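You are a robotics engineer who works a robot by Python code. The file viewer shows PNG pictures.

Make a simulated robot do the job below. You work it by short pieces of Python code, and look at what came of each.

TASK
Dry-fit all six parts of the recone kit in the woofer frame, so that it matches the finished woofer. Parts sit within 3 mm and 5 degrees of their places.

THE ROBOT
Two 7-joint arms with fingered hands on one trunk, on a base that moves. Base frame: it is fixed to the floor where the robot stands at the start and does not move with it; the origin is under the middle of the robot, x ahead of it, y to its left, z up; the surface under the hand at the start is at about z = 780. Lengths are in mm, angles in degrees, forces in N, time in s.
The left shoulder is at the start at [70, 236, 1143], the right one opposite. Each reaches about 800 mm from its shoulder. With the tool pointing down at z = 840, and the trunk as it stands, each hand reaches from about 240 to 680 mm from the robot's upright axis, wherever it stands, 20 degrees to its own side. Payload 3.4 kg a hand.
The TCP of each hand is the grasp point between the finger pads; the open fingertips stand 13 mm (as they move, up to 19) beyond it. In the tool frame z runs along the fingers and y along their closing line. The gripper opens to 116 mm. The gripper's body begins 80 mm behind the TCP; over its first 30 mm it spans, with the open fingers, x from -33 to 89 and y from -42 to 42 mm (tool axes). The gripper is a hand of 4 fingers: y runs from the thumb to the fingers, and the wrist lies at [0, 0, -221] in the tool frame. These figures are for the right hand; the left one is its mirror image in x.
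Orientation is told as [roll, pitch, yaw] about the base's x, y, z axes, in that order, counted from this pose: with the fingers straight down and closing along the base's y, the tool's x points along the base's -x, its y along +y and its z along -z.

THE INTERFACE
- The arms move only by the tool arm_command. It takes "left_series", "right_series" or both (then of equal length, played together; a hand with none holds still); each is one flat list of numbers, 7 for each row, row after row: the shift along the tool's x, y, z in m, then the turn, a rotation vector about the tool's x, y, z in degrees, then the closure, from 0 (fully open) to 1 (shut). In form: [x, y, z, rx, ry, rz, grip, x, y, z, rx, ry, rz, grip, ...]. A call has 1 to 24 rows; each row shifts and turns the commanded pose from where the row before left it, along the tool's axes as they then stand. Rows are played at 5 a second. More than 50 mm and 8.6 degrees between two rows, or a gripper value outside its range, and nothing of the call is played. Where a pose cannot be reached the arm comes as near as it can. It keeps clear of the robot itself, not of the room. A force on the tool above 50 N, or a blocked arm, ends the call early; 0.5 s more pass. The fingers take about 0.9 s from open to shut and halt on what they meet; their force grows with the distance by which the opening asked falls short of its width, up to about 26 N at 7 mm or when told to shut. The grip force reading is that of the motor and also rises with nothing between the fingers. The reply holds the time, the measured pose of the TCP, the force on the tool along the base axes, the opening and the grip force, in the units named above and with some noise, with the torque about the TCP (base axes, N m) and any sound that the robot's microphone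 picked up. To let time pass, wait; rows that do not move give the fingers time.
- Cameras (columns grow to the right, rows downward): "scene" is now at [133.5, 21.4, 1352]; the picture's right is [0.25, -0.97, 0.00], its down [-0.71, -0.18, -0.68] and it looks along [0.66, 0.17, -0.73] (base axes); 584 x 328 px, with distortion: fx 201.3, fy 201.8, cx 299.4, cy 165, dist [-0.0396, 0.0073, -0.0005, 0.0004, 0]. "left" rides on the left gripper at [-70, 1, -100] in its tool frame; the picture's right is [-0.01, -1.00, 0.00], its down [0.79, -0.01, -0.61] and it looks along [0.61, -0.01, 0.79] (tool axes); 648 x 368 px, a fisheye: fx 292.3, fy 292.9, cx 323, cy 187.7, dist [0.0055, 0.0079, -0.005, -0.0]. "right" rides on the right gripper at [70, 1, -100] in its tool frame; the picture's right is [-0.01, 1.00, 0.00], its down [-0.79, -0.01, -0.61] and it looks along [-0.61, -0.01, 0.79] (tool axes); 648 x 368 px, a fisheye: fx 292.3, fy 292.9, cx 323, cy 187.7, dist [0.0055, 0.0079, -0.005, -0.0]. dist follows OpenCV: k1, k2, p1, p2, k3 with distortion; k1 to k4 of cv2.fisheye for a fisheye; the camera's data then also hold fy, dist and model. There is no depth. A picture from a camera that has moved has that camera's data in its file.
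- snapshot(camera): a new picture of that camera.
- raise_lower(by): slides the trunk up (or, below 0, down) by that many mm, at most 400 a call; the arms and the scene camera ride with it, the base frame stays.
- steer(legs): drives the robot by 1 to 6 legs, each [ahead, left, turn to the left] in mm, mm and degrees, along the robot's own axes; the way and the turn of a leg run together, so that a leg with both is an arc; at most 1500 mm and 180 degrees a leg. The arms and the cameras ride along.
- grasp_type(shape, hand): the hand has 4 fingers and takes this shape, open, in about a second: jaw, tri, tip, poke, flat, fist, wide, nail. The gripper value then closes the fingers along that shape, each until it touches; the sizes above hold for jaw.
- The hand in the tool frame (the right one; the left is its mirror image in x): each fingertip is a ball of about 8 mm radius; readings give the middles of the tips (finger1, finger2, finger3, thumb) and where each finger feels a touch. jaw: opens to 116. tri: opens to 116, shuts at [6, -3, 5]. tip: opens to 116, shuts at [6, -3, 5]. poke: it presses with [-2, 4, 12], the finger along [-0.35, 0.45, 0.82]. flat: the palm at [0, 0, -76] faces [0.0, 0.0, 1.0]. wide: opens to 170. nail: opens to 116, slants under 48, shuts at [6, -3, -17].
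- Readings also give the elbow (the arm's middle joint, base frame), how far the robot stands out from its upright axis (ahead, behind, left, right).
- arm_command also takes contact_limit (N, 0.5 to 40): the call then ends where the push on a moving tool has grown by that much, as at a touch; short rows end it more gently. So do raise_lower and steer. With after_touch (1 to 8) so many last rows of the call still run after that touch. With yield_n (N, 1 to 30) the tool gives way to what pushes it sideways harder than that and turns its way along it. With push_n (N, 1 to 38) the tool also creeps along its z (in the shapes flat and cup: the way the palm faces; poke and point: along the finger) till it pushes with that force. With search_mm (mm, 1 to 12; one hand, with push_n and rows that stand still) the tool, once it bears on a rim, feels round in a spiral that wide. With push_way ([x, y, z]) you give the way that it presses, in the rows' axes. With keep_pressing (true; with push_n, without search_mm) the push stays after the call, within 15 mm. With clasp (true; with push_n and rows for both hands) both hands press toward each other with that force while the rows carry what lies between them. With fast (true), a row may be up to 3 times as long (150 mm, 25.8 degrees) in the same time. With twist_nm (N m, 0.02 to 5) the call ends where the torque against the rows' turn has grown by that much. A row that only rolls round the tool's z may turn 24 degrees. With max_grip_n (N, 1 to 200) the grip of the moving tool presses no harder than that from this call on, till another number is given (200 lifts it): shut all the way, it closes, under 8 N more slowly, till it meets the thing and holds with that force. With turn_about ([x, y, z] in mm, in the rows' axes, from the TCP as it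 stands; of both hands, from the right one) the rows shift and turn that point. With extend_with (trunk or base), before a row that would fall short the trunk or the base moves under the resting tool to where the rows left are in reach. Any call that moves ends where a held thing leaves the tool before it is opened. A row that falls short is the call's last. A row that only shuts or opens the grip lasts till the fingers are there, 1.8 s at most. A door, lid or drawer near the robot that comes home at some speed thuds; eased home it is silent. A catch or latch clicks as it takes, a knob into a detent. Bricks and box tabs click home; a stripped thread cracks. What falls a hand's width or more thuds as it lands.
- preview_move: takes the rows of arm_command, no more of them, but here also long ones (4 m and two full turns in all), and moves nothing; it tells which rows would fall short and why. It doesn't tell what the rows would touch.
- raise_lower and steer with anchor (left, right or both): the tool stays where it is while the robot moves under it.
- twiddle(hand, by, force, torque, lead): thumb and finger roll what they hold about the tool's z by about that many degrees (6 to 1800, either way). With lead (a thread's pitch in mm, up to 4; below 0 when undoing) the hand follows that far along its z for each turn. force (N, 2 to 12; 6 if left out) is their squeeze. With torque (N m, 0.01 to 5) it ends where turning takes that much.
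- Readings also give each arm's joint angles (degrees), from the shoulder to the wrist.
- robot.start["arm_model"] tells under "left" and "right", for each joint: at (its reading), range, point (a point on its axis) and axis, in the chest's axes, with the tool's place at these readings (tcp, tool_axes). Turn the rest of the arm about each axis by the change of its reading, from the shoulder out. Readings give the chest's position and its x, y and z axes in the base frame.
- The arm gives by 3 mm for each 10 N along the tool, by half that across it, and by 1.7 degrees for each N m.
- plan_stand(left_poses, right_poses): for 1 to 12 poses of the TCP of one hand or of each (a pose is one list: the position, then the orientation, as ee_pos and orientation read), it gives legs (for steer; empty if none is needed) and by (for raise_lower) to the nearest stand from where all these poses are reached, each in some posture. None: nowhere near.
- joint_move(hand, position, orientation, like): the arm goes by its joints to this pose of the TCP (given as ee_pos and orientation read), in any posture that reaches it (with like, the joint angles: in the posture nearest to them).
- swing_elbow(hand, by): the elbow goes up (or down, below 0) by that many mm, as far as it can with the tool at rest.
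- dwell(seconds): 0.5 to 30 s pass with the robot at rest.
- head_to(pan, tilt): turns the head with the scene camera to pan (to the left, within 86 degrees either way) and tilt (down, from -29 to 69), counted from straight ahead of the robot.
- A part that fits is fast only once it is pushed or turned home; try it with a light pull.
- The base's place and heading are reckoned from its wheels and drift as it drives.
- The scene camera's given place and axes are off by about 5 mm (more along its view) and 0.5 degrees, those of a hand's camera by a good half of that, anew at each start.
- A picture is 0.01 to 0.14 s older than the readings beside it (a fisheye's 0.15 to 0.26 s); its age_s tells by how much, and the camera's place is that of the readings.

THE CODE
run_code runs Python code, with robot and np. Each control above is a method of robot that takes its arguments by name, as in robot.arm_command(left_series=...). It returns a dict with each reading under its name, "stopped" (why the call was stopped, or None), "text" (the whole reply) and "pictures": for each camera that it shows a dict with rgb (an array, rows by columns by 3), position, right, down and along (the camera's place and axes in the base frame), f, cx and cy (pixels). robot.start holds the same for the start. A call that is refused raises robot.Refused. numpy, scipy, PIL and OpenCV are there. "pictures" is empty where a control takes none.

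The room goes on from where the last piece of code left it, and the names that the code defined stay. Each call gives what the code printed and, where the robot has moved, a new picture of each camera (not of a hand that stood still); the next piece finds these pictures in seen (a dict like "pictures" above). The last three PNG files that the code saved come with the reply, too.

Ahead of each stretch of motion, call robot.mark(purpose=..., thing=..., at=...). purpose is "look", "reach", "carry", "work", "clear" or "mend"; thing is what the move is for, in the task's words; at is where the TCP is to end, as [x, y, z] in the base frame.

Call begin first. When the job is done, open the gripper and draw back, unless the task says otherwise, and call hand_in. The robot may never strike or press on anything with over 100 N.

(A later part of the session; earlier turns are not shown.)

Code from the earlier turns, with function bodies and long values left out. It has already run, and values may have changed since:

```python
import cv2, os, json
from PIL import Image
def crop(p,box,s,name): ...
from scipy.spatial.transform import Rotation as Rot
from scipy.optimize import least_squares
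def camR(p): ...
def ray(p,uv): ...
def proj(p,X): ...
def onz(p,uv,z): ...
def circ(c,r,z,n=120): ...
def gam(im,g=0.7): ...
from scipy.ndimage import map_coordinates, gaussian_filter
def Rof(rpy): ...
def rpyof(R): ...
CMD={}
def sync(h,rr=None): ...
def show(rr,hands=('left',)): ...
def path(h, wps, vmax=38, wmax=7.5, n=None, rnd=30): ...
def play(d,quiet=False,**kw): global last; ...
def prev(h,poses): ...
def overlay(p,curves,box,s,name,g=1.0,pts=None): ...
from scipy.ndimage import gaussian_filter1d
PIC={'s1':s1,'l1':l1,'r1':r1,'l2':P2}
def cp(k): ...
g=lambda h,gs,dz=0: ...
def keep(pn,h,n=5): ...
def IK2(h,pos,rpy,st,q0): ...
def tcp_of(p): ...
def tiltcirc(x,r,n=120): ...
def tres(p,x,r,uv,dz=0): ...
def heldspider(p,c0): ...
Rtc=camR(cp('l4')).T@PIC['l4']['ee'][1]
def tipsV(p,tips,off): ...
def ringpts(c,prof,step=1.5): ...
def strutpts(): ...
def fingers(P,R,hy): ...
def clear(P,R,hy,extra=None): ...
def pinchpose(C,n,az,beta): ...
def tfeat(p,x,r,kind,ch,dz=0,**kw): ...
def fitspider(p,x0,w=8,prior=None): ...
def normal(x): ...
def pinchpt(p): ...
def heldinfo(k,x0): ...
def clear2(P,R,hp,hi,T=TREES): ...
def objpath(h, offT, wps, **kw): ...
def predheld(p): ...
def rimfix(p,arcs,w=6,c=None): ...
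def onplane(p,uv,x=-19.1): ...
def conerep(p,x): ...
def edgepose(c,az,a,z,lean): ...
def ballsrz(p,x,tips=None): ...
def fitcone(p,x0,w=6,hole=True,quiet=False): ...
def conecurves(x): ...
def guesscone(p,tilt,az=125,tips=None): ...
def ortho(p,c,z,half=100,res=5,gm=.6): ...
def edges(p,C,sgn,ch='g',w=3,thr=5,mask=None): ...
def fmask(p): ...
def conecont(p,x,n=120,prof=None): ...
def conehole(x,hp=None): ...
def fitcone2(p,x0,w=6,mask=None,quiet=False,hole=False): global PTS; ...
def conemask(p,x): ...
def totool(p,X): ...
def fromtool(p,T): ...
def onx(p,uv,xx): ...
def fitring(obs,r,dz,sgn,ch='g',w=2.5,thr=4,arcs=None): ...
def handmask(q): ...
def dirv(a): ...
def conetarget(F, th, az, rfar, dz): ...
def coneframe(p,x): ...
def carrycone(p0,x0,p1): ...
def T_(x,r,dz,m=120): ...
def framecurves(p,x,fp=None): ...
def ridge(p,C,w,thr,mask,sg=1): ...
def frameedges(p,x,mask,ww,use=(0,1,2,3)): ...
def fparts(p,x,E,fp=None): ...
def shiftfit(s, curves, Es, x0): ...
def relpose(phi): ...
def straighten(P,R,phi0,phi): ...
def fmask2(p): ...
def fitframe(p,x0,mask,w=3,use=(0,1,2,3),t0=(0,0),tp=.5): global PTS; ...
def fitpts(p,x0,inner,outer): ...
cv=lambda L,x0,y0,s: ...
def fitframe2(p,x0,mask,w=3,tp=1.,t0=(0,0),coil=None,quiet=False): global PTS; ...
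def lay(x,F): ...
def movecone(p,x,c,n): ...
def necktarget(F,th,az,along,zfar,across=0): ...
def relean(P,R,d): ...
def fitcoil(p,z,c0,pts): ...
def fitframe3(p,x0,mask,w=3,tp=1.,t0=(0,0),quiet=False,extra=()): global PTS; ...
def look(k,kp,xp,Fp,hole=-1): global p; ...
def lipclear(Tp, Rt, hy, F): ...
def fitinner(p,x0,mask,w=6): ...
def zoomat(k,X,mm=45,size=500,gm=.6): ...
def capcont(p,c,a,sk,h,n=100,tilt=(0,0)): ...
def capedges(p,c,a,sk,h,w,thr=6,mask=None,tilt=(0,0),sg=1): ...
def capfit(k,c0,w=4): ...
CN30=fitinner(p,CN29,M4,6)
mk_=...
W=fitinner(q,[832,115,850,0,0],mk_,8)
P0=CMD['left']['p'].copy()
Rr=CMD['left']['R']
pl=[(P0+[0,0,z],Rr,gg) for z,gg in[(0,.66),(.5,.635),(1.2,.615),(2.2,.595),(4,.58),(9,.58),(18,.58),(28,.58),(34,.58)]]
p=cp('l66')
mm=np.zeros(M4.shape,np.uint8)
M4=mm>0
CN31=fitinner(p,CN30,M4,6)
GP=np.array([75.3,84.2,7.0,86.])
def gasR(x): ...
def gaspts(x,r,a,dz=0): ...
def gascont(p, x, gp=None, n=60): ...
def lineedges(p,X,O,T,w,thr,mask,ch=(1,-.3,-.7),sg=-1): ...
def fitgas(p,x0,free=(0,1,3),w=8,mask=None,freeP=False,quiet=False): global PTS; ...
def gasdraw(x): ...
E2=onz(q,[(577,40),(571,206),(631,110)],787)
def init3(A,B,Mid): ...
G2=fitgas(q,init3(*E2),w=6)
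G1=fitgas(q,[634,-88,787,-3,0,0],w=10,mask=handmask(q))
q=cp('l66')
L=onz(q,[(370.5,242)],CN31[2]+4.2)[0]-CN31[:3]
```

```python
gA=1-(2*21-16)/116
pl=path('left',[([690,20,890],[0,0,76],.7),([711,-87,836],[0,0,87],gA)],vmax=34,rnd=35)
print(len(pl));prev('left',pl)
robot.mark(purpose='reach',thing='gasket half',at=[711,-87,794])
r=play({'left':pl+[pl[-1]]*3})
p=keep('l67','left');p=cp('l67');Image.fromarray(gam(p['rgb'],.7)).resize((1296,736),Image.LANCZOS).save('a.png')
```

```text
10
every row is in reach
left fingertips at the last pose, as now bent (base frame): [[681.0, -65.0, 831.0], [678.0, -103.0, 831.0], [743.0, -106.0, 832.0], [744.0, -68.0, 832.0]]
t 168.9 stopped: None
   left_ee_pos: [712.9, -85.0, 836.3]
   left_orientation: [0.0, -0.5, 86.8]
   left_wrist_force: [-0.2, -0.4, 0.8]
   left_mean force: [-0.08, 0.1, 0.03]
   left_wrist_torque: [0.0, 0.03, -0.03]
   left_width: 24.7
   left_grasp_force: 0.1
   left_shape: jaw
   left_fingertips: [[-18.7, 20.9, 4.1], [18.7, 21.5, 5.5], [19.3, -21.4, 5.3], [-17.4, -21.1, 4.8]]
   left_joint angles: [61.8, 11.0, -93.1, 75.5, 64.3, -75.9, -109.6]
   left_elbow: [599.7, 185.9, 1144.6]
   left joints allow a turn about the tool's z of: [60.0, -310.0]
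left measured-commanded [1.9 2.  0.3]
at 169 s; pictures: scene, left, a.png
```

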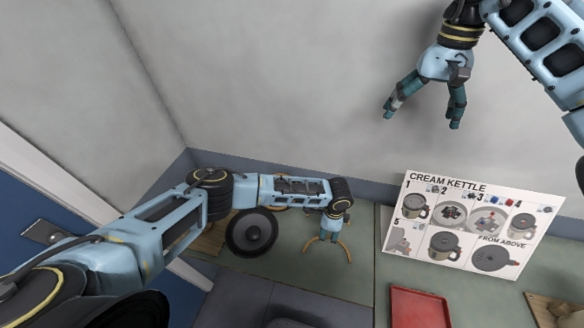

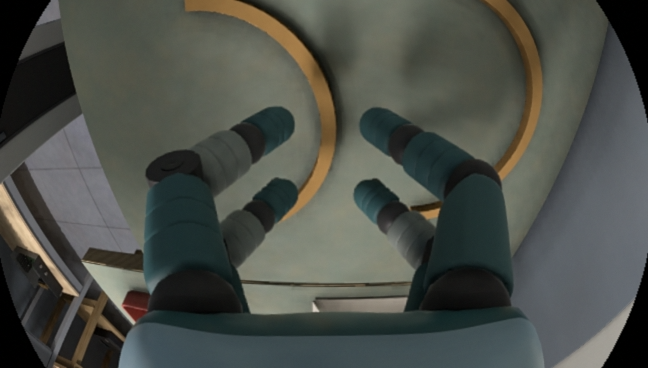

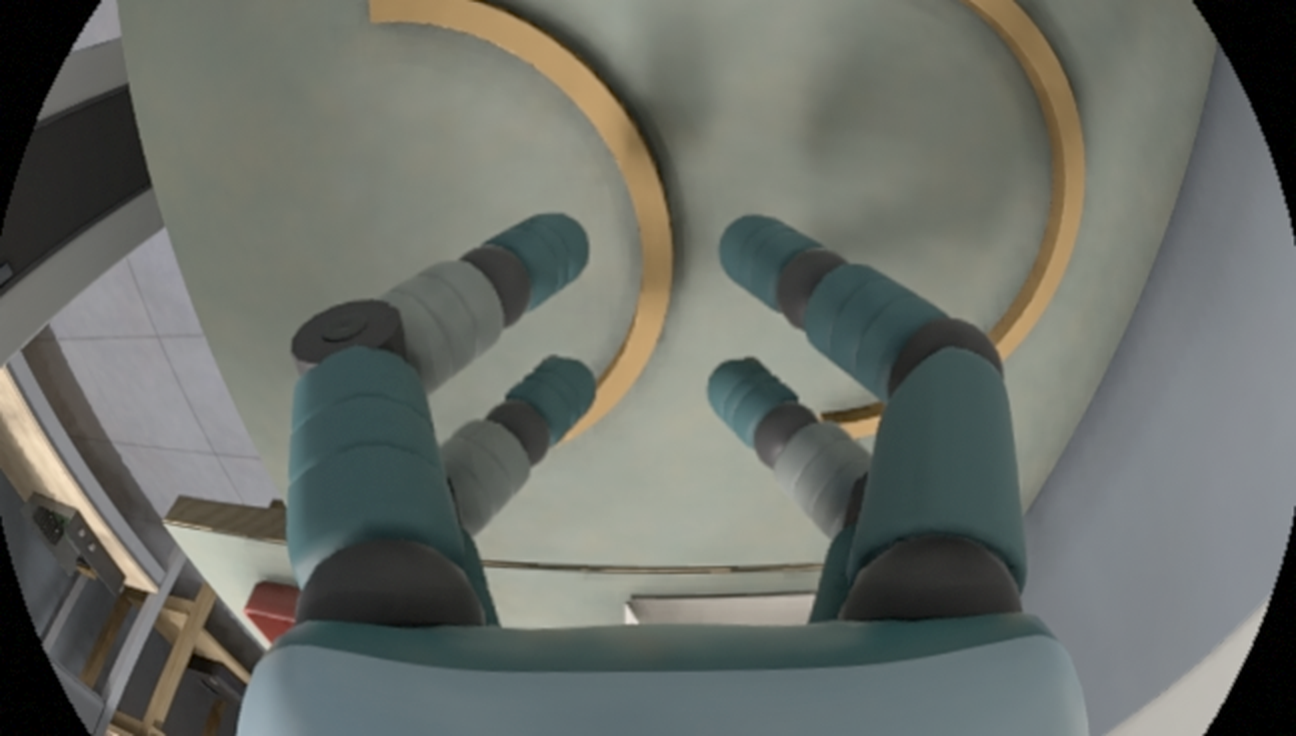

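```python
for k in['l64','l66']:
    q=cp(k);mk_=np.ones(M4.shape,bool);mk_[:,522:]=False;mk_[:30]=True
    W=fitinner(q,[832,115,850,0,0],mk_,8)
    for az in(174,354):
        x=np.array([W[0],W[1],W[2]+7,az,W[3],W[4]]);gp=np.array([75.,83.5,7,80.])
        for ww in(4,2,1.5):
            E=lineedges(q,*gascont(q,x,gp),ww,4,handmask(q));ok=E[0]<120;E=tuple(v[ok] for v in E)
            def f(v):
                y=x.copy();y[2]=W[2]+v[2];return np.r_[((proj(q,gascont(q,y,np.r_[v[:2],v[2],80])[0][E[0]])-E[1])*E[2]).sum(1),(v[2]-7)*3]
            s=least_squares(f,gp[:3],loss='cauchy',f_scale=.4);gp[:3]=s.x
        print(k,az,gp,len(E[0]),np.median(np.abs(s.fun)).round(2))
mm=np.zeros(M4.shape,np.uint8)
for poly in [[(120,368),(140,158),(265,102),(298,105),(302,205),(255,275),(250,368)],[(356,104),(385,102),(508,172),(530,368),(405,368),(400,265),(350,205)]]:cv2.fillPoly(mm,[np.array(poly,np.int32)],1)
M5=mm>0
GP=np.array([74.6,83.0,6.95,86.8])
G1=fitgas(p,[634.6,-85,787,-3,0,0],w=12,mask=M5);G1b=fitgas(p,G1,w=3,mask=M5,freeP=True);G1c=fitgas(p,G1,free=(0,1,2,3),w=3,mask=M5);P1_=PTS
G2=fitgas(p,[768.9,-83,787,-3.2,0,0],w=8,mask=M5)
overlay(p,[gasdraw(G1c),gasdraw(G2)],(160,0,560,240),4,'b.png',.7,np.vstack([P1_,PTS]))
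print(tcp_of(p),rpyof(camR(p)@Rtc))
```

```text
inner [832.23 115.18 850.56  -0.02  -0.34] 113 0.05
l64 174 [75.22 83.74  8.2  80.  ] 52 0.18
l64 354 [80.3  86.09  7.01 80.  ] 18 0.06
  inner [831.19 116.11 851.21   0.03  -0.31] 116 0.06
l66 174 [75.26 83.74  8.26 80.  ] 54 0.15
l66 354 [78.81 85.81  7.01 80.  ] 31 0.08
  gasket [637.23 -86.92 787.   -30.17   0.     0.  ]  55 0.13 middle [ 706.14 -126.97  787.  ]
  gasket [637.93 -86.79 787.   -39.67   0.     0.  ] [73.36 81.73  3.6  75.03] 63 0.11 middle [ 699.27 -137.67  787.  ]
  gasket [636.66 -88.87 783.42 -27.08   0.     0.  ]  71 0.22 middle [ 707.62 -125.15  783.42]
  gasket [772.06 -80.88 787.   -11.14   0.     0.  ]  64 0.12 middle [850.26 -96.27 787.  ]
[713.55 -86.15 836.94] [-0.03 -0.42 86.69]
at 169 s; pictures: b.png
```

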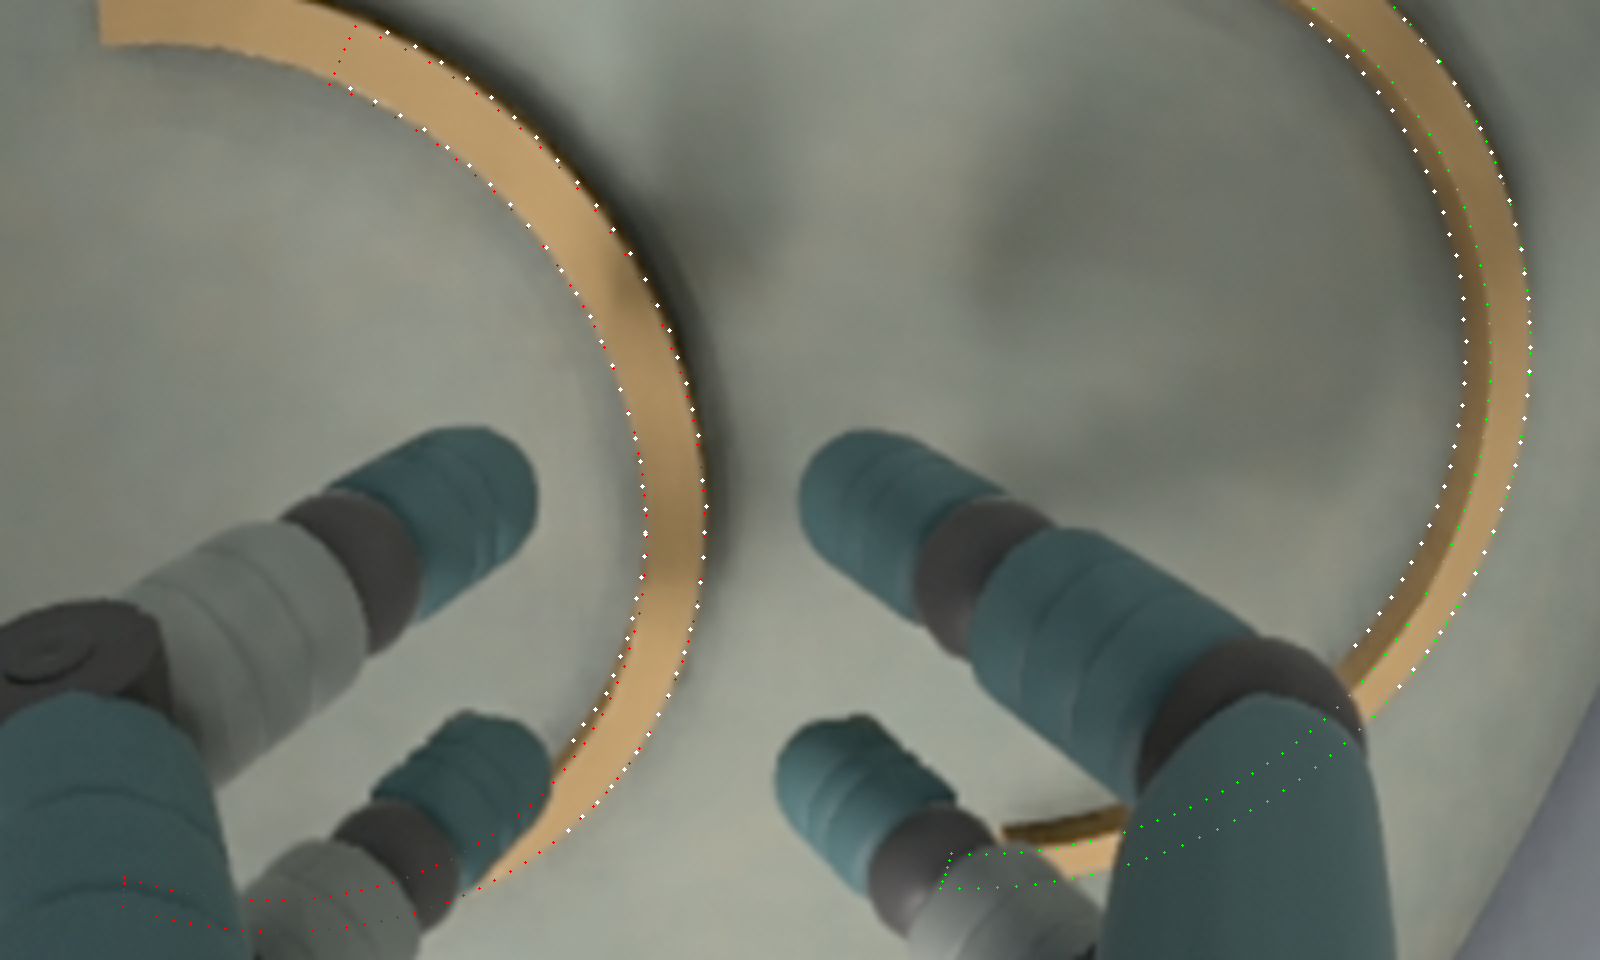

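```python
GP=np.array([75.0,83.4,7.0,86.8])
def gasarcs(p,x,a):
    ri,ro,h,al=GP;R=Rot.from_rotvec(np.radians([x[4],x[5],0])).as_matrix();c=R.T@(p['position']-x[:3]);y=x.copy();y[3]=0
    e=np.c_[np.cos(np.radians(a)),np.sin(np.radians(a))]@c[:2];dz=np.where(e<ri,-h,0)
    return (np.vstack([gaspts(y,ro,a),gaspts(y,ri,a,dz)]),np.vstack([gaspts(y,ro+.3,a),gaspts(y,ri-.3,a,dz)]),np.vstack([gaspts(y,ro,a+.2),gaspts(y,ri,a+.2,dz)]))
def fitgas(p,x0,free=(0,1),w=8,mask=None,ends=(),quiet=False,tp=0):
    x=np.array(x0,float);free=list(free)
    for ww in [w,max(3,w/2),2,1.5]:
        a=x[3]+np.linspace(-84,84,90);E=lineedges(p,*gasarcs(p,x,a),ww,4,mask)
        def un(v):y=x.copy();y[free]=v;return y
        s=least_squares(lambda v:np.r_[((proj(p,gasarcs(p,un(v),a)[0][E[0]])-E[1])*E[2]).sum(1),(un(v)[4:]-np.array(x0)[4:])*tp],x[free],loss='cauchy',f_scale=.4);x=un(s.x)
        az=[]
        for uv,sg in ends:
            R=Rot.from_rotvec(np.radians([x[4],x[5],0])).as_matrix();o=R.T@(p['position']-x[:3]);d=ray(p,[uv])[0]@R;X=o-d*o[2]/d[2]
            az.append(x[3]+(np.degrees(np.arctan2(X[1],X[0]))-sg*GP[3]-x[3]+180)%360-180)
        if az:x[3]=np.mean(az)
    if not quiet:print('  gasket',x,len(E[0]),np.median(np.abs(s.fun)).round(2),'middle',gaspts(x,79.2,0)[0],'sd',np.sqrt(np.diag(np.linalg.inv(s.jac.T@s.jac)))*.3)
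    global PTS;PTS=E[1];return x
G1=fitgas(p,[637,-87,785,-3,0,0],w=6,mask=M5,ends=[((184.6,6),1)])
G1c=fitgas(p,G1,free=(0,1,2),w=3,mask=M5,ends=[((184.6,6),1)]);P1_=PTS
G2=fitgas(p,[772,-82,G1c[2],-3.2,0,0],w=8,mask=M5)
overlay(p,[gasdraw(G1c),gasdraw(G2)],(160,0,560,240),4,'b.png',.7,np.vstack([P1_,PTS]))
```

```text
gasket [636.27 -87.88 785.    -2.99   0.     0.  ] 120 0.19 middle [715.37 -92.01 785.  ] sd [0.03 0.04]
  gasket [636.28 -87.93 784.79  -2.91   0.     0.  ] 120 0.16 middle [715.38 -91.95 784.79] sd [0.03 0.07 0.23]
  gasket [773.53 -81.57 784.79  -3.2    0.     0.  ] 99 0.19 middle [852.6  -85.99 784.79] sd [0.05 0.07]
at 169 s; pictures: b.png
```

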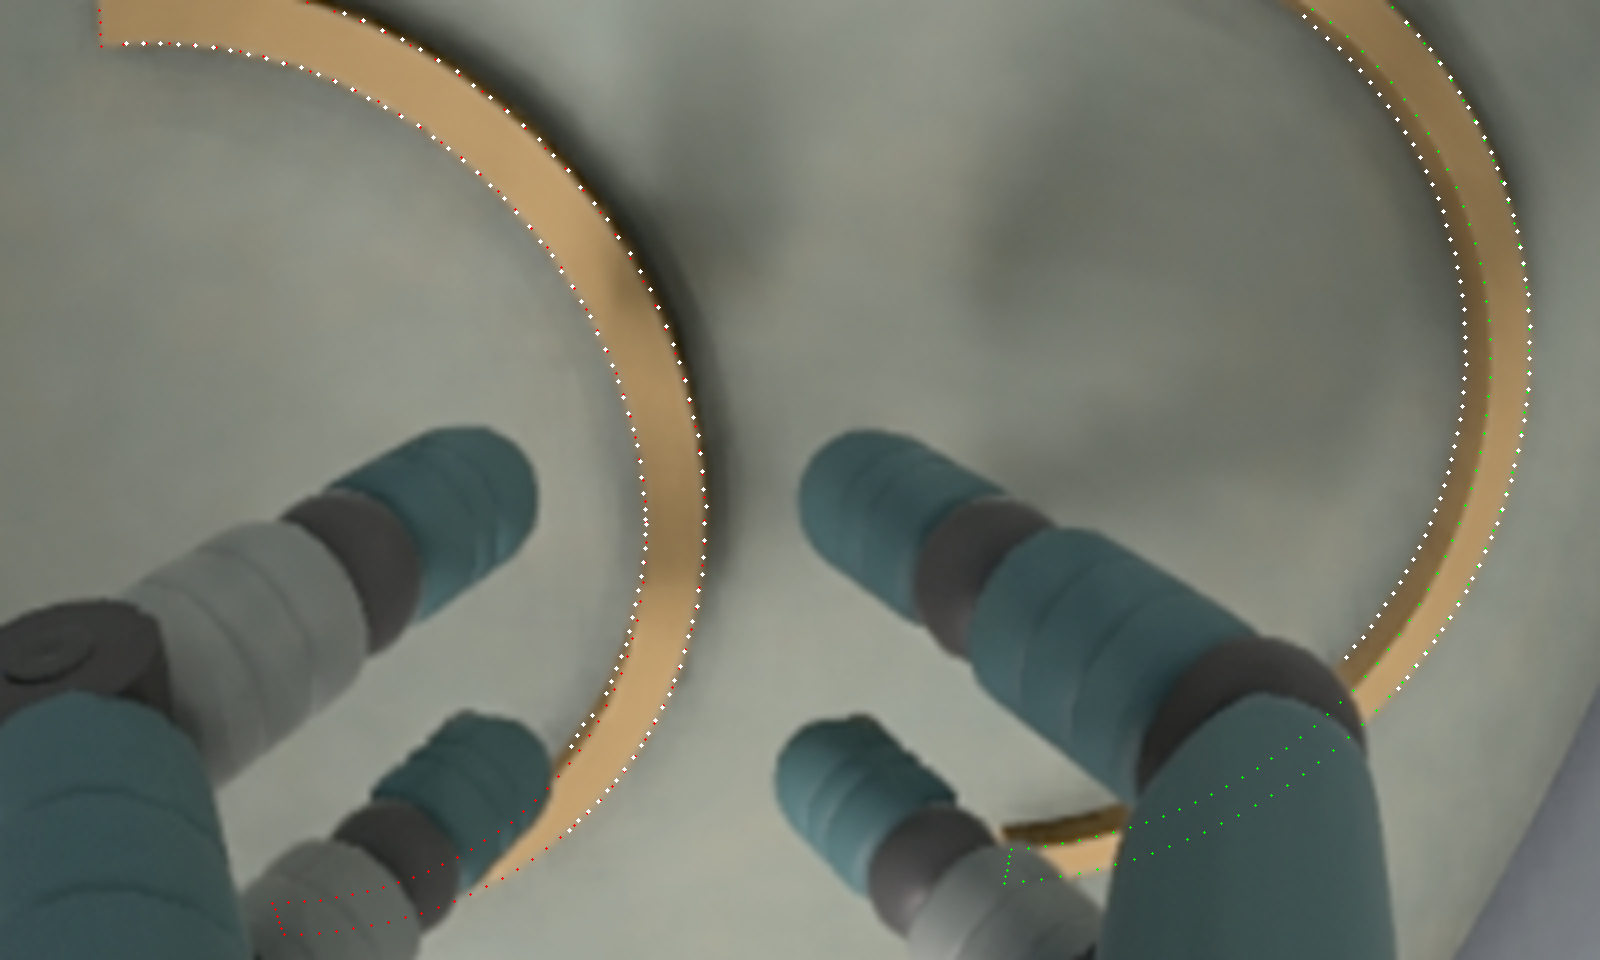

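```python
G1=G1c.copy();HC=np.array([-.65,-.45,9.])
def gasgrip(p,G):
    # commanded pose that puts the tips' middle on the arc, level with the picture's frame
    Rt=camR(p)@Rtc;Rn=Rof([0,0,G[3]+90]);Q=Rn@Rt.T;Tn=gaspts(G,76.85,0)[0]-Rn@HC
    return CMD['left']['p']+Tn-tcp_of(p),Q@CMD['left']['R']
P,R=gasgrip(p,G1);print(P,rpyof(R))
gB=1-(2*17.5-16)/116
robot.mark(purpose='reach',thing='gasket half',at=[float(P[0]),float(P[1]),793])
pl=path('left',[([P[0],P[1],803],rpyof(R),gB)],n=4)
r=play({'left':pl},quiet=True)
pl=[(np.array([P[0],P[1],z]),R,gB) for z in(800,798,796.5,795,794,793,792,791,790)]
r=play({'left':pl},contact_limit=3)
p=keep('l68','left');p=cp('l68');Image.fromarray(gam(p['rgb'],.7)).resize((1296,736),Image.LANCZOS).save('a.png')
G1d=fitgas(p,G1,free=(0,1,2),w=6,mask=M5);G2d=fitgas(p,np.r_[G2[:2]+G1d[:2]-G1[:2],G1d[2],G2[3:]],w=6,mask=M5)
print('grip point in tool',totool(p,gaspts(G1d,76.85,0)),tcp_of(p),rpyof(camR(p)@Rtc))
```

```text
[710.   -93.31 792.85] [ 0.04  0.42 87.4 ]
left measured-commanded [0.7  2.41 0.  ]
t 172.5 stopped: stopped in row 8 (left hand): the force on the tool changed by as much as was asked; the commanded pose now lies on the row's line, as far along as the tool got
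   left_ee_pos: [711.7, -91.7, 794.4]
   left_orientation: [-0.1, 0.0, 87.3]
   left_wrist_force: [0.9, -0.3, 0.3]
   left_wrist_torque: [0.02, 0.0, 0.01]
   left_width: 18.8
   left_grasp_force: 0.0
   left_shape: jaw
   left_fingertips: [[-18.8, 17.5, 3.9], [19.1, 17.2, 4.8], [19.1, -17.9, 4.8], [-17.3, -18.4, 5.0]]
   left_joint angles: [57.9, 7.3, -94.4, 67.4, 62.3, -71.0, -111.7]
   left_elbow: [587.2, 167.2, 1128.9]
   left joints allow a turn about the tool's z of: [60.0, -310.0]
   stopped in row 8 (left hand): the force on the tool changed by as much as was asked; the commanded pose now lies on the row's line, as far along as the tool got
left measured-commanded [1.7  1.61 4.4 ]
  gasket [633.64 -89.64 783.06  -2.91   0.     0.  ] 130 0.11 middle [712.74 -93.66 783.06] sd [0.02 0.05 0.1 ]
  gasket [771.21 -83.6  783.06  -3.2    0.     0.  ] 112 0.29 middle [850.29 -88.02 783.06] sd [0.07 0.08]
grip point in tool [[ 0.89 -0.04 11.34]] [710.38 -92.62 794.4 ] [-0.09  0.13 87.16]
at 172 s; pictures: scene, left, a.png
```

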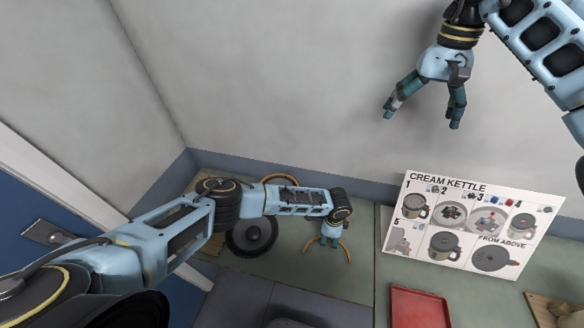

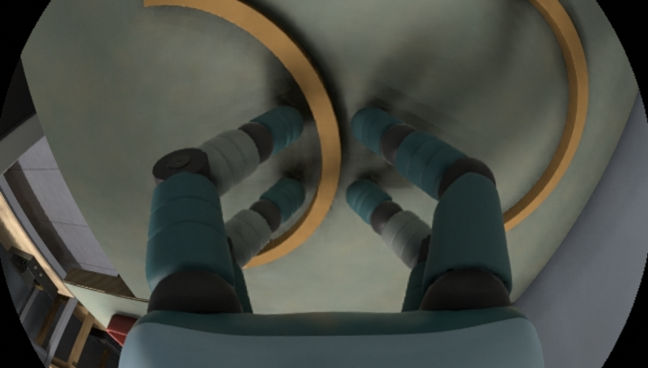

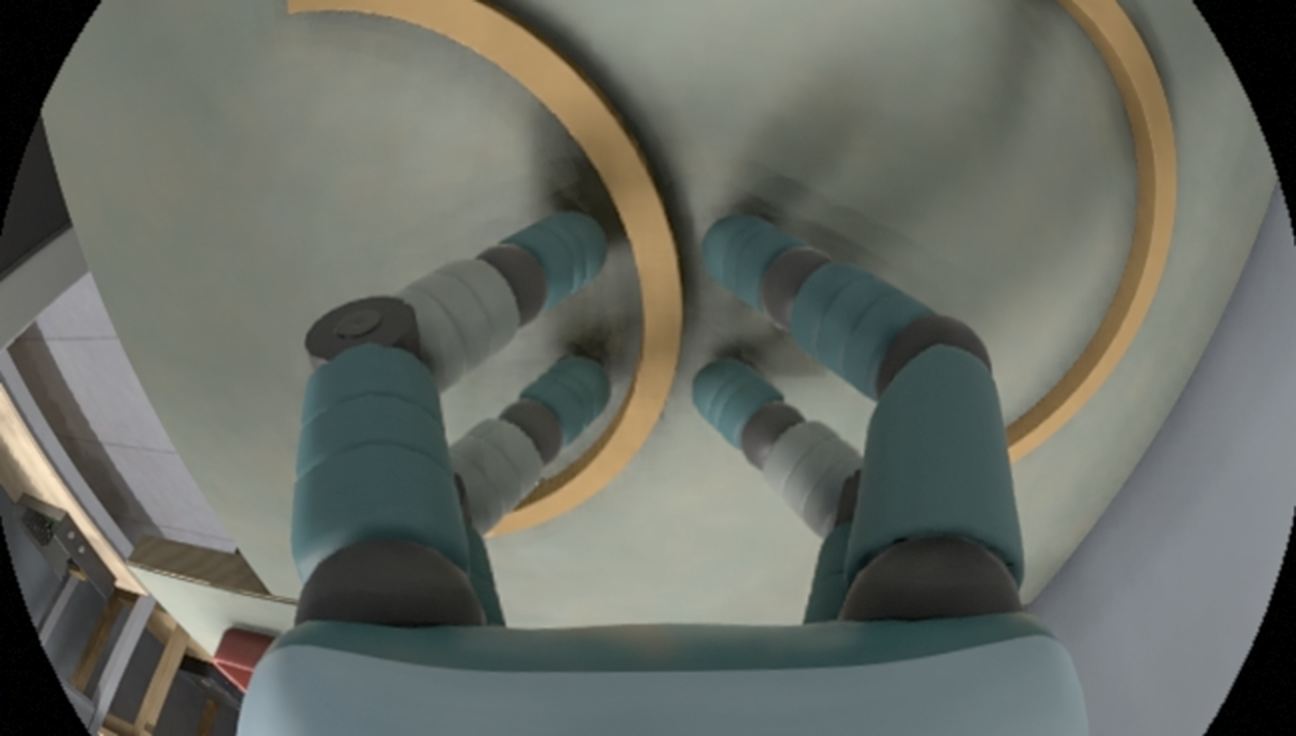

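```python
sync('left');CMD['left']['g']=gB
r=play({'left':g('left',[gB,gB,.88,.93,.97,.97,.97,.97])},push_n=5,max_grip_n=5)
p=keep('l69','left');p=cp('l69');Image.fromarray(gam(p['rgb'],.7)).resize((1296,736),Image.LANCZOS).save('a.png')
mm=np.zeros(M4.shape,np.uint8)
for poly in [[(120,368),(148,158),(280,102),(314,105),(320,150),(320,205),(255,275),(250,368)],[(338,104),(375,102),(500,172),(530,368),(395,368),(400,265),(334,205),(340,150)]]:cv2.fillPoly(mm,[np.array(poly,np.int32)],1)
M6=mm>0
def findend(p,x,sg=1):
    # the end face, searched along the arc
    a=sg*GP[3]+np.arange(-5,5.01,.05);im=p['rgb'].astype(float)@[1,-.3,-.7];o=[]
    for r_ in np.arange(76.5,82.1,1.):
        U=proj(p,gaspts(x,r_,a))
        if U[:,1].min()<1 or U[:,0].min()<1:continue
        v=map_coordinates(im,[U[:,1],U[:,0]],order=3);F=-gaussian_filter1d(v,6,order=1)*sg;o.append(a[F.argmax()]-sg*GP[3])
    return (np.median(o),len(o),np.ptp(o)) if o else (0,0,0)
def gasrep(p,x):
    R_=camR(p)@Rtc;A=R_.T@gasR(x);print('  in tool: centre',totool(p,x[:3])[0],'grip pt',totool(p,gaspts(x,76.85,0))[0],'normal',A[:,2]*57.3,'axis',A[:,0]*57.3)
for k in['l68','l69']:
    q=cp(k);x=fitgas(q,G1d,free=(0,1,2),w=4,mask=M6);e_=findend(q,x);x[3]+=e_[0];print(e_,x[3]);gasrep(q,x)
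G1e=x
```

```text
t 174.8 stopped: None
   left_ee_pos: [710.5, -92.0, 792.9]
   left_orientation: [-0.2, 0.1, 87.3]
   left_wrist_force: [0.4, 1.1, 4.4]
   left_mean force: [0.34, 0.03, 3.08]
   left_wrist_torque: [-0.01, -0.02, -0.01]
   left_width: 13.2
   left_grasp_force: 5.4
   left_shape: jaw
   left_fingertips: [[-19.3, 11.2, 3.2], [18.9, 9.6, 3.1], [18.4, -11.6, 3.2], [-18.1, -11.3, 2.9]]
   left_touch: [[-20.8, 3.1, 3.4], [18.6, 5.5, 4.4], [18.3, -6.8, 6.8], [-19.6, -6.9, 6.7]]
   left_joint angles: [57.6, 7.1, -94.3, 66.8, 62.1, -70.6, -112.0]
   left_elbow: [592.1, 167.2, 1124.3]
   left joints allow a turn about the tool's z of: [60.0, -310.0]
left measured-commanded [-1.2 -0.3 -1.5]
  gasket [633.64 -89.63 783.06  -2.91   0.     0.  ] 93 0.1 middle [712.74 -93.65 783.06] sd [0.03 0.05 0.1 ]
(np.float64(-0.10000000000002274), 1, np.float64(0.0)) -3.00864932050888
  in tool: centre [ 0.8  76.81 11.21] grip pt [ 1.02 -0.04 11.34] normal [  0.13  -0.09 -57.3 ] axis [  0.17 -57.3    0.09]
  gasket [636.33 -88.54 783.05  -2.91   0.     0.  ] 85 0.11 middle [715.42 -92.55 783.05] sd [0.03 0.05 0.1 ]
(0, 0, 0) -2.9086493205088573
  in tool: centre [ 0.15 76.86  9.2 ] grip pt [0.36 0.01 9.41] normal [  0.25  -0.16 -57.3 ] axis [  0.15 -57.3    0.16]
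at 175 s; pictures: scene, left, a.png
```

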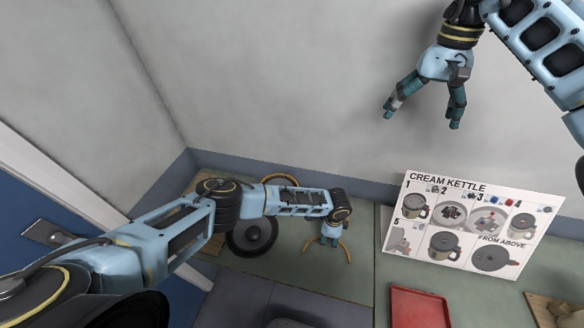

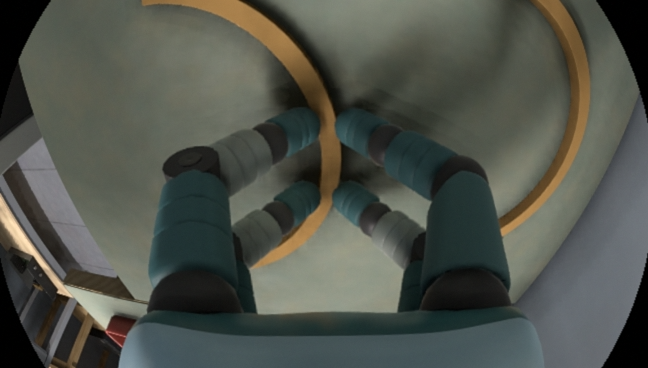

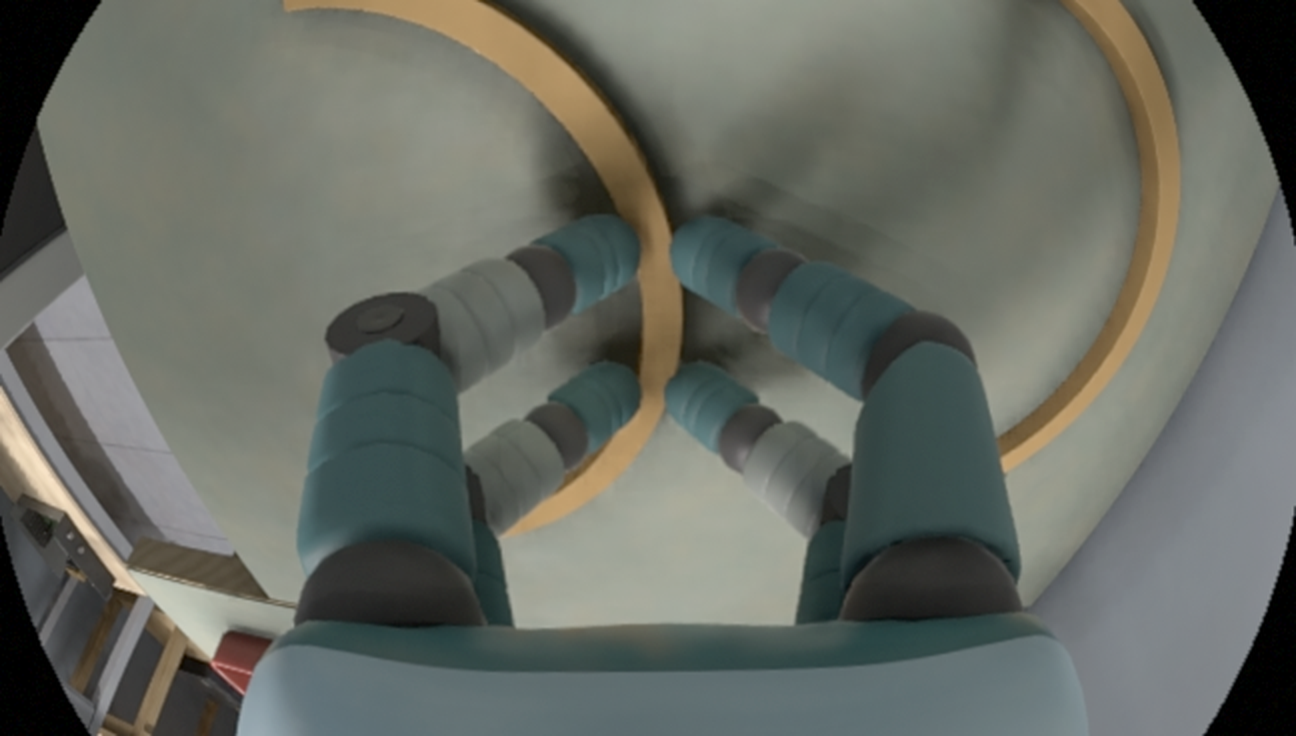

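```python
sync('left');CMD['left']['g']=.97
robot.mark(purpose='carry',thing='gasket half',at=[585,170,868])
pl=[(CMD['left']['p']+[0,0,z],CMD['left']['R'],.97) for z in(2,6,12,17,20)]
r=play({'left':pl+[pl[-1]]*2})
p=keep('l70','left');p=cp('l70');Image.fromarray(gam(p['rgb'],.7)).resize((1296,736),Image.LANCZOS).save('a.png')
def carrygas(p0,x0,p1):
    A=camR(p1)@camR(p0).T;c=p1['position']+A@(x0[:3]-p0['position']);R=A@gasR(x0);n=R[:,2];ax=np.cross([0,0,1.],n);rv=ax/max(np.linalg.norm(ax),1e-9)*np.degrees(np.arccos(np.clip(n[2],-1,1)))
    u=Rot.from_rotvec(np.radians(rv)).as_matrix().T@R[:,0];return np.r_[c,np.degrees(np.arctan2(u[1],u[0])),rv[:2]]
G1f=fitgas(p,carrygas(cp('l69'),G1e,p),free=(0,1,2,4,5),w=8,mask=M6);gasrep(p,G1f)
overlay(p,[gasdraw(G1f)],(120,0,400,300),3,'b.png',.7,PTS)
```

```text
t 176.3 stopped: None
   left_ee_pos: [710.1, -90.9, 808.9]
   left_orientation: [-0.1, 0.0, 87.3]
   left_wrist_force: [-0.2, 0.2, -1.1]
   left_mean force: [-0.07, 0.17, 0.48]
   left_wrist_torque: [-0.03, 0.06, 0.03]
   left_width: 12.3
   left_grasp_force: 4.9
   left_shape: jaw
   left_fingertips: [[-19.5, 10.3, 3.0], [18.9, 9.6, 3.1], [19.2, -10.3, 3.2], [-18.1, -11.3, 2.9]]
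   left_touch: [[-18.8, 4.6, 5.0], [19.7, 4.1, 4.9], [16.8, -4.1, 4.7], [-17.2, -4.0, 4.6]]
   left_joint angles: [59.1, 8.5, -93.5, 70.4, 62.6, -72.9, -110.7]
   left_elbow: [594.2, 173.7, 1133.3]
   left joints allow a turn about the tool's z of: [60.0, -310.0]
left measured-commanded [-0.4  1.1 -4. ]
  gasket [636.48 -89.09 799.11  -2.86   0.26  -1.28] 76 0.08 middle [715.56 -93.04 800.86] sd [0.04 0.15 0.68 0.23 0.4 ]
  in tool: centre [-0.5  76.94 11.85] grip pt [-0.29  0.1  10.24] normal [  0.48   1.2  -57.29] axis [  0.16 -57.29  -1.2 ]
at 176 s; pictures: scene, left, a.png, b.png
```

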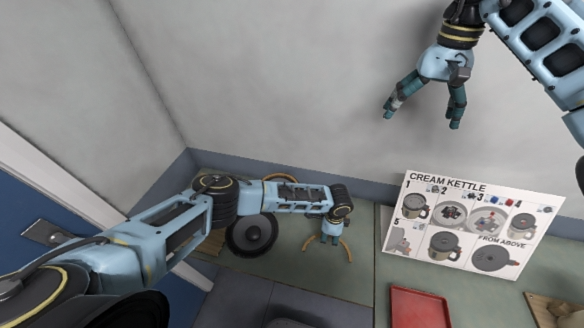

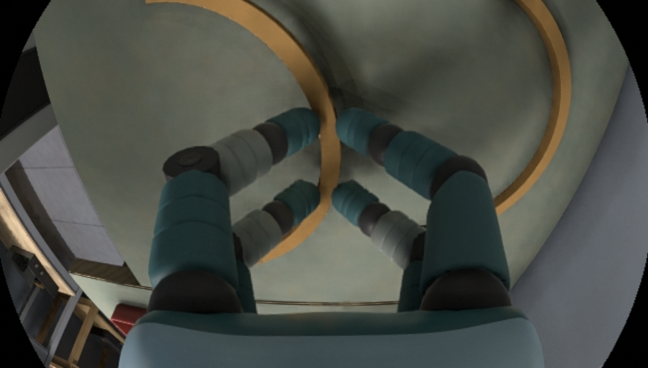

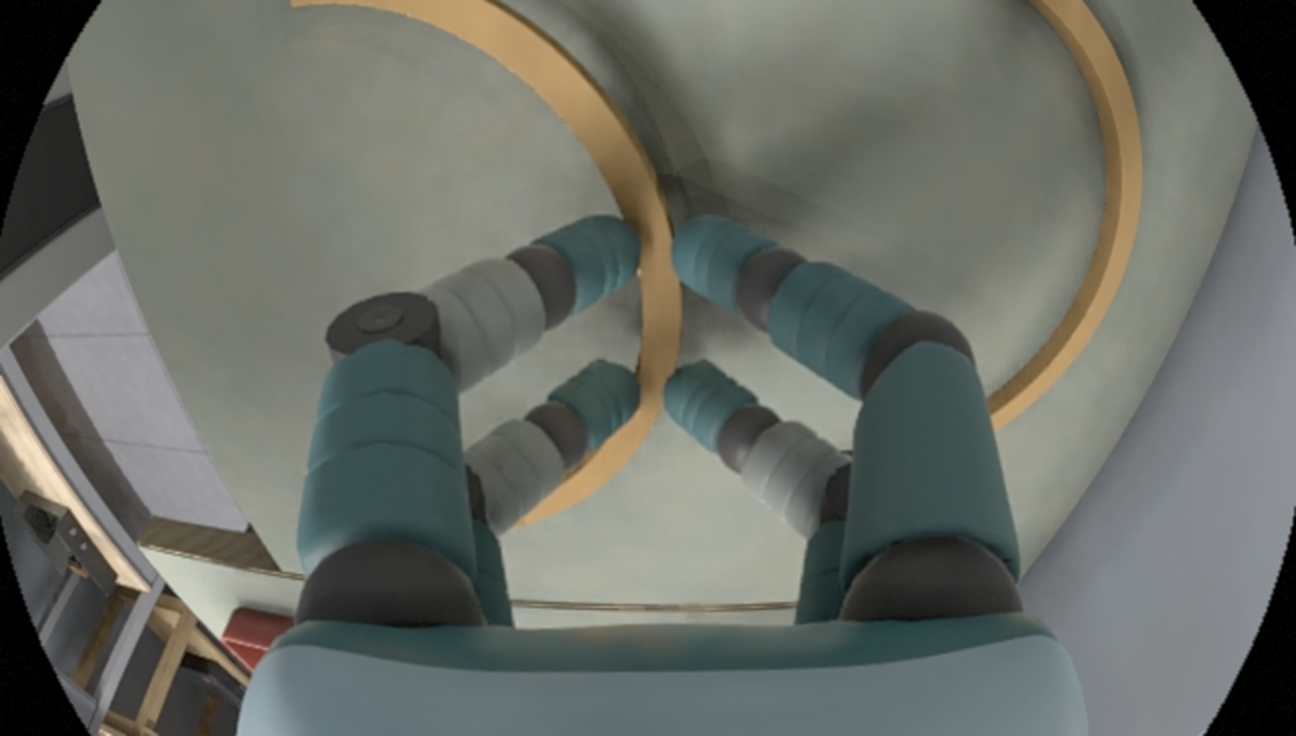

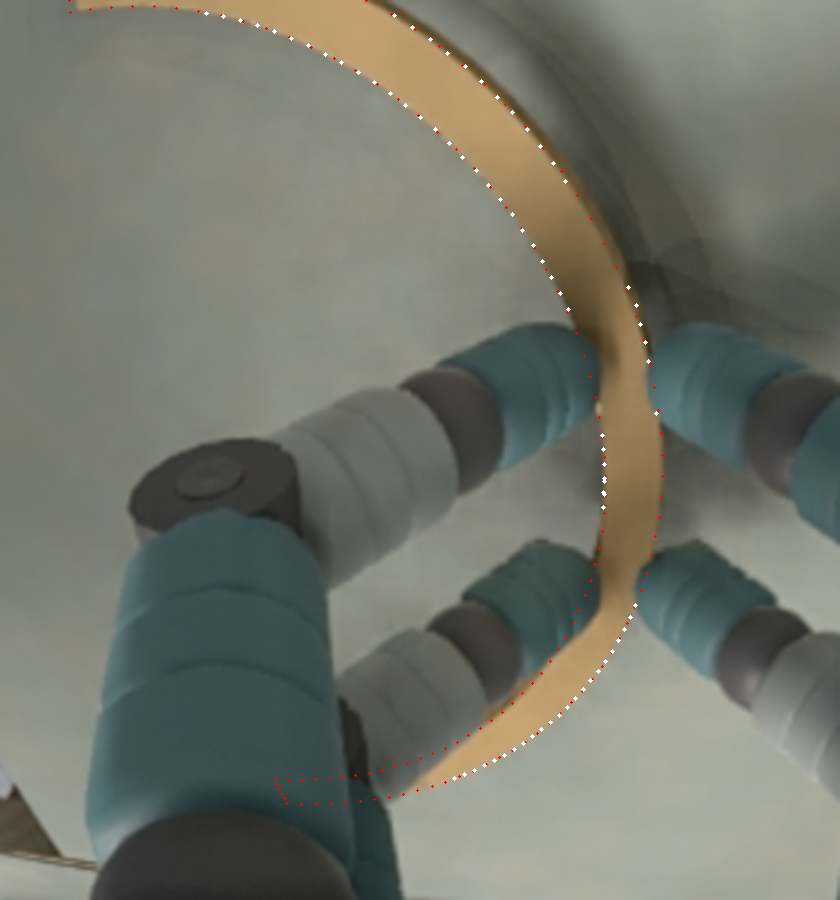

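```python
last=robot.dwell(seconds=2);show(last)
p=keep('l71','left');p=cp('l71')
G1g=fitgas(p,carrygas(cp('l70'),G1f,p),free=(0,1,2,4,5),w=6,mask=M6);gasrep(p,G1g)
a=PIC['l70']['rgb'].astype(float);b=PIC['l71']['rgb'].astype(float)
crop(np.clip(128+(b-a)*2,0,255).astype(np.uint8),(120,0,400,300),3,'b.png')
```

```text
t 178.3 stopped: None
   left_ee_pos: [710.1, -90.9, 808.9]
   left_orientation: [-0.1, 0.0, 87.3]
   left_wrist_force: [-0.1, 0.2, -0.6]
   left_mean force: [0.09, 0.04, -0.11]
   left_wrist_torque: [-0.05, -0.03, 0.0]
   left_width: 12.3
   left_grasp_force: 4.8
   left_shape: jaw
   left_fingertips: [[-19.5, 10.3, 3.0], [18.9, 9.6, 3.1], [19.2, -10.3, 3.2], [-18.1, -11.3, 2.9]]
   left_touch: [[-19.1, 4.0, 5.0], [20.8, 3.8, 5.6], [16.3, -3.7, 4.5], [-16.8, -4.1, 4.1]]
   left_joint angles: [59.1, 8.5, -93.5, 70.4, 62.6, -72.9, -110.7]
   left_elbow: [594.2, 173.7, 1133.3]
  gasket [636.43 -89.02 799.25  -2.86   0.27  -1.21] 78 0.08 middle [715.52 -92.98 800.89] sd [0.04 0.16 0.72 0.24 0.41]
  in tool: centre [-0.52 76.93 11.81] grip pt [-0.3   0.1  10.27] normal [  0.47   1.15 -57.29] axis [  0.16 -57.29  -1.15]
at 178 s; pictures: scene, b.png
```

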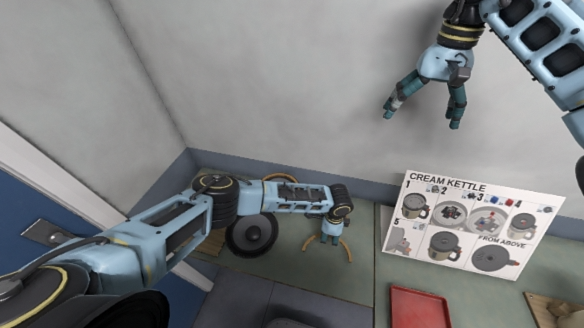

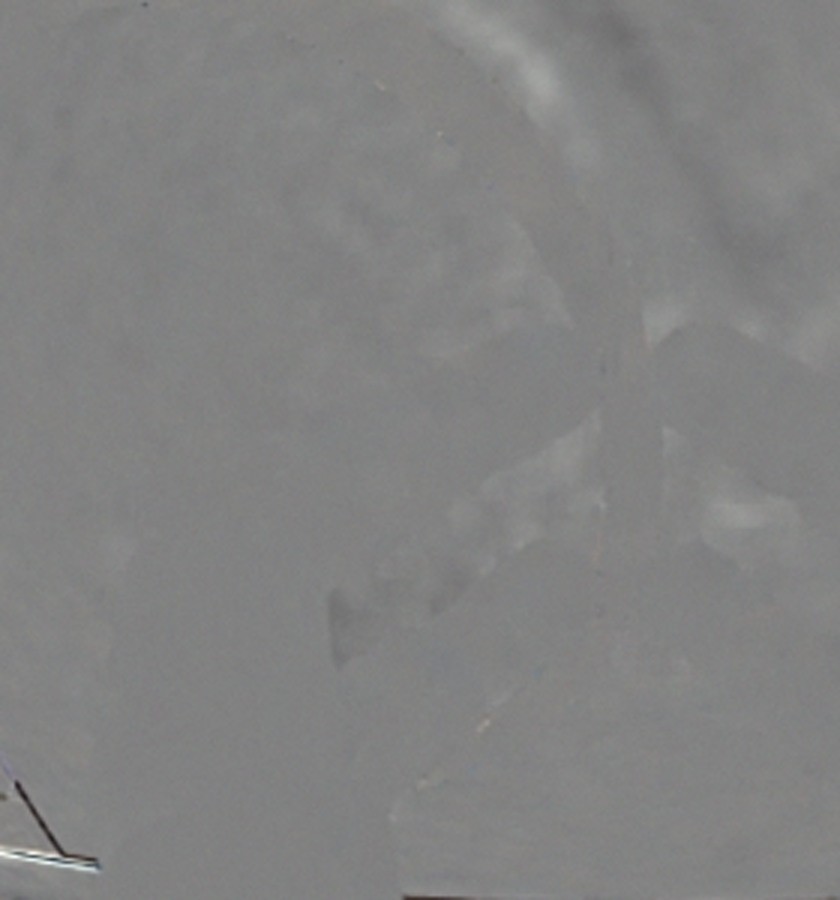

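```python
FCn=np.array([660.3,162.8,850.7]);Pn=FCn+76.85*dirv(174.1)
pl=path('left',[([704,-80,893],[0,0,108],.97),([645,35,899],[0,0,185],.97),([589,158,897],[0,0,254],.97),([Pn[0]-.5,Pn[1],882],[0,0,264.1],.97)],vmax=36,wmax=8.2,rnd=30)
print(len(pl));prev('left',pl[:24]);prev('left',pl[1::2])
q=np.array(last['left_joint angles'])
for P,R,_ in pl[::3]+pl[-1:]:
    q,m,el=IK2('left',P,rpyof(R),(272.7,-46,-5,1274),q);print(P.round(),rpyof(R).round(),q.round(),round(m),el.round())
```

```text
24
every row is in reach
left fingertips at the last pose, as now bent (base frame): [[591.0, 151.0, 876.0], [595.0, 189.0, 876.0], [575.0, 191.0, 876.0], [570.0, 154.0, 876.0]]
every row is in reach
left fingertips at the last pose, as now bent (base frame): [[591.0, 151.0, 876.0], [595.0, 189.0, 876.0], [575.0, 191.0, 876.0], [570.0, 154.0, 876.0]]
[710. -91. 821.] [-0.  0. 89.] [  60.    9.  -93.   72.   63.  -74. -108.] 32 [ 597.  177. 1136.]
[701. -74. 892.] [  0.   0. 111.] [ 63.  17. -87.  87.  65. -84. -82.] 31 [ 605.  212. 1155.]
[683. -39. 895.] [  0.   0. 136.] [ 60.  25. -84.  98.  62. -87. -57.] 28 [ 593.  251. 1146.]
[664.  -3. 897.] [  0.   0. 160.] [ 55.  33. -81. 107.  60. -89. -33.] 26 [ 575.  288. 1139.]
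[646.  33. 899.] [   0.    0. -176.] [ 51.  41. -77. 115.  58. -90. -10.] 25 [ 551.  323. 1136.]
[626.  76. 898.] [   0.    0. -152.] [ 45.  50. -74. 123.  56. -89.  12.] 21 [ 521.  361. 1142.]
[607. 119. 898.] [   0.    0. -128.] [ 40.  60. -71. 130.  56. -85.  33.] 14 [ 488.  397. 1159.]
[588. 160. 893.] [   0.    0. -104.] [ 35.  71. -70. 134.  56. -79.  54.] 10 [ 456.  425. 1187.]
[583. 171. 882.] [  0.   0. -96.] [ 34.  73. -70. 133.  55. -76.  61.] 11 [ 448.  429. 1192.]
at 178 s; pictures: scene
```

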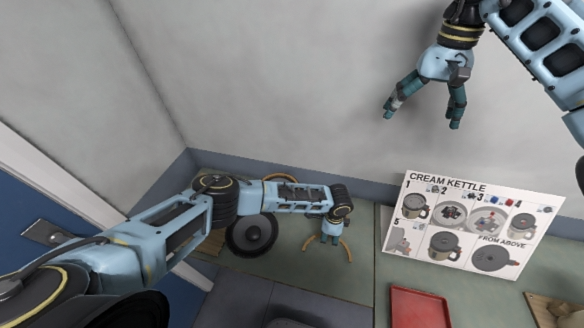

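```python
robot.mark(purpose='carry',thing='gasket half',at=[float(Pn[0]),float(Pn[1]),872])
r=play({'left':pl+[pl[-1]]*3})
p=keep('l72','left');p=cp('l72');Image.fromarray(gam(p['rgb'],.6)).resize((1296,736),Image.LANCZOS).save('a.png')
G1h=fitgas(p,carrygas(cp('l71'),G1g,p),free=(0,1,2,4,5),w=6,mask=M6);gasrep(p,G1h)
def gasmask(p,x):
    m=np.zeros(p['rgb'].shape[:2],np.uint8);a=np.linspace(-88,88,60)
    for dz in(0,-3.5,-7):cv2.fillPoly(m,[proj(p,np.vstack([gaspts(x,84,a,dz),gaspts(x,74.4,a[::-1],dz)])).round().astype(np.int32)],1)
    return cv2.dilate(m,np.ones((5,5),np.uint8))>0
M7=M6|gasmask(p,G1h)
CN32=fitinner(p,np.r_[FCn,0,0],M7,12)
print('gasket-cone',G1h[:3]-CN32[:3])
overlay(p,[gasdraw(G1h),conecont(p,CN32)[0],T_(CN32,88,4.2,200)],(40,0,400,300),4,'b.png',.6)
s=keep('s9','scene',12);crop(gam(s['rgb'],.6),(200,185,310,290),9,'c.png')
```

```text
t 183.2 stopped: stopped in row 23 (left hand): the held thing left the tool; the commanded pose is now the measured one
   left_ee_pos: [596.7, 141.8, 894.2]
   left_orientation: [0.0, -0.3, -114.7]
   left_wrist_force: [0.1, 0.0, 0.2]
   left_wrist_torque: [0.02, 0.07, -0.01]
   left_width: 8.1
   left_grasp_force: 4.3
   left_shape: jaw
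   left_fingertips: [[-18.8, 7.1, 3.0], [19.0, 7.7, 3.1], [19.2, -6.7, 2.5], [-17.7, -8.9, 3.3]]
   left_joint angles: [34.4, 66.3, -67.1, 132.4, 55.2, -82.3, 44.2]
   left_elbow: [464.2, 414.8, 1171.6]
   left joints allow a turn about the tool's z of: [220.0, -170.0]
   stopped in row 23 (left hand): the held thing left the tool; the commanded pose is now the measured one
left measured-commanded [ 13.34 -28.9   12.2 ]
code136:17: RuntimeWarning: invalid value encountered in sqrt
  if not quiet:print('  gasket',x,len(E[0]),np.median(np.abs(s.fun)).round(2),'middle',gaspts(x,79.2,0)[0],'sd',np.sqrt(np.diag(np.linalg.inv(s.jac.T@s.jac)))*.3)
  gasket [664.17 101.32 893.82 155.11 -13.84   4.67] 2 0.0 middle [592.24 134.39 891.64] sd [ 6631439.58         nan         nan 17035346.34        0.  ]
  in tool: centre [-10.05  78.12   0.38] grip pt [-10.1    1.29   2.29] normal [ 14.23  -1.39 -55.49] axis [ -0.04 -57.28   1.42]
code94:5: RuntimeWarning: invalid value encountered in arccos
  a=(e@c-Rm)/ra;b=c[2]/rb;d=np.hypot(a,b);th=np.arctan2(b,a);dl=np.arccos(1/d)
  inner [644.4   82.73 952.74 -19.62  22.12] 18 0.43
gasket-cone [ 19.77  18.59 -58.92]
at 183 s; pictures: scene, left, a.png, b.png, c.png
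```

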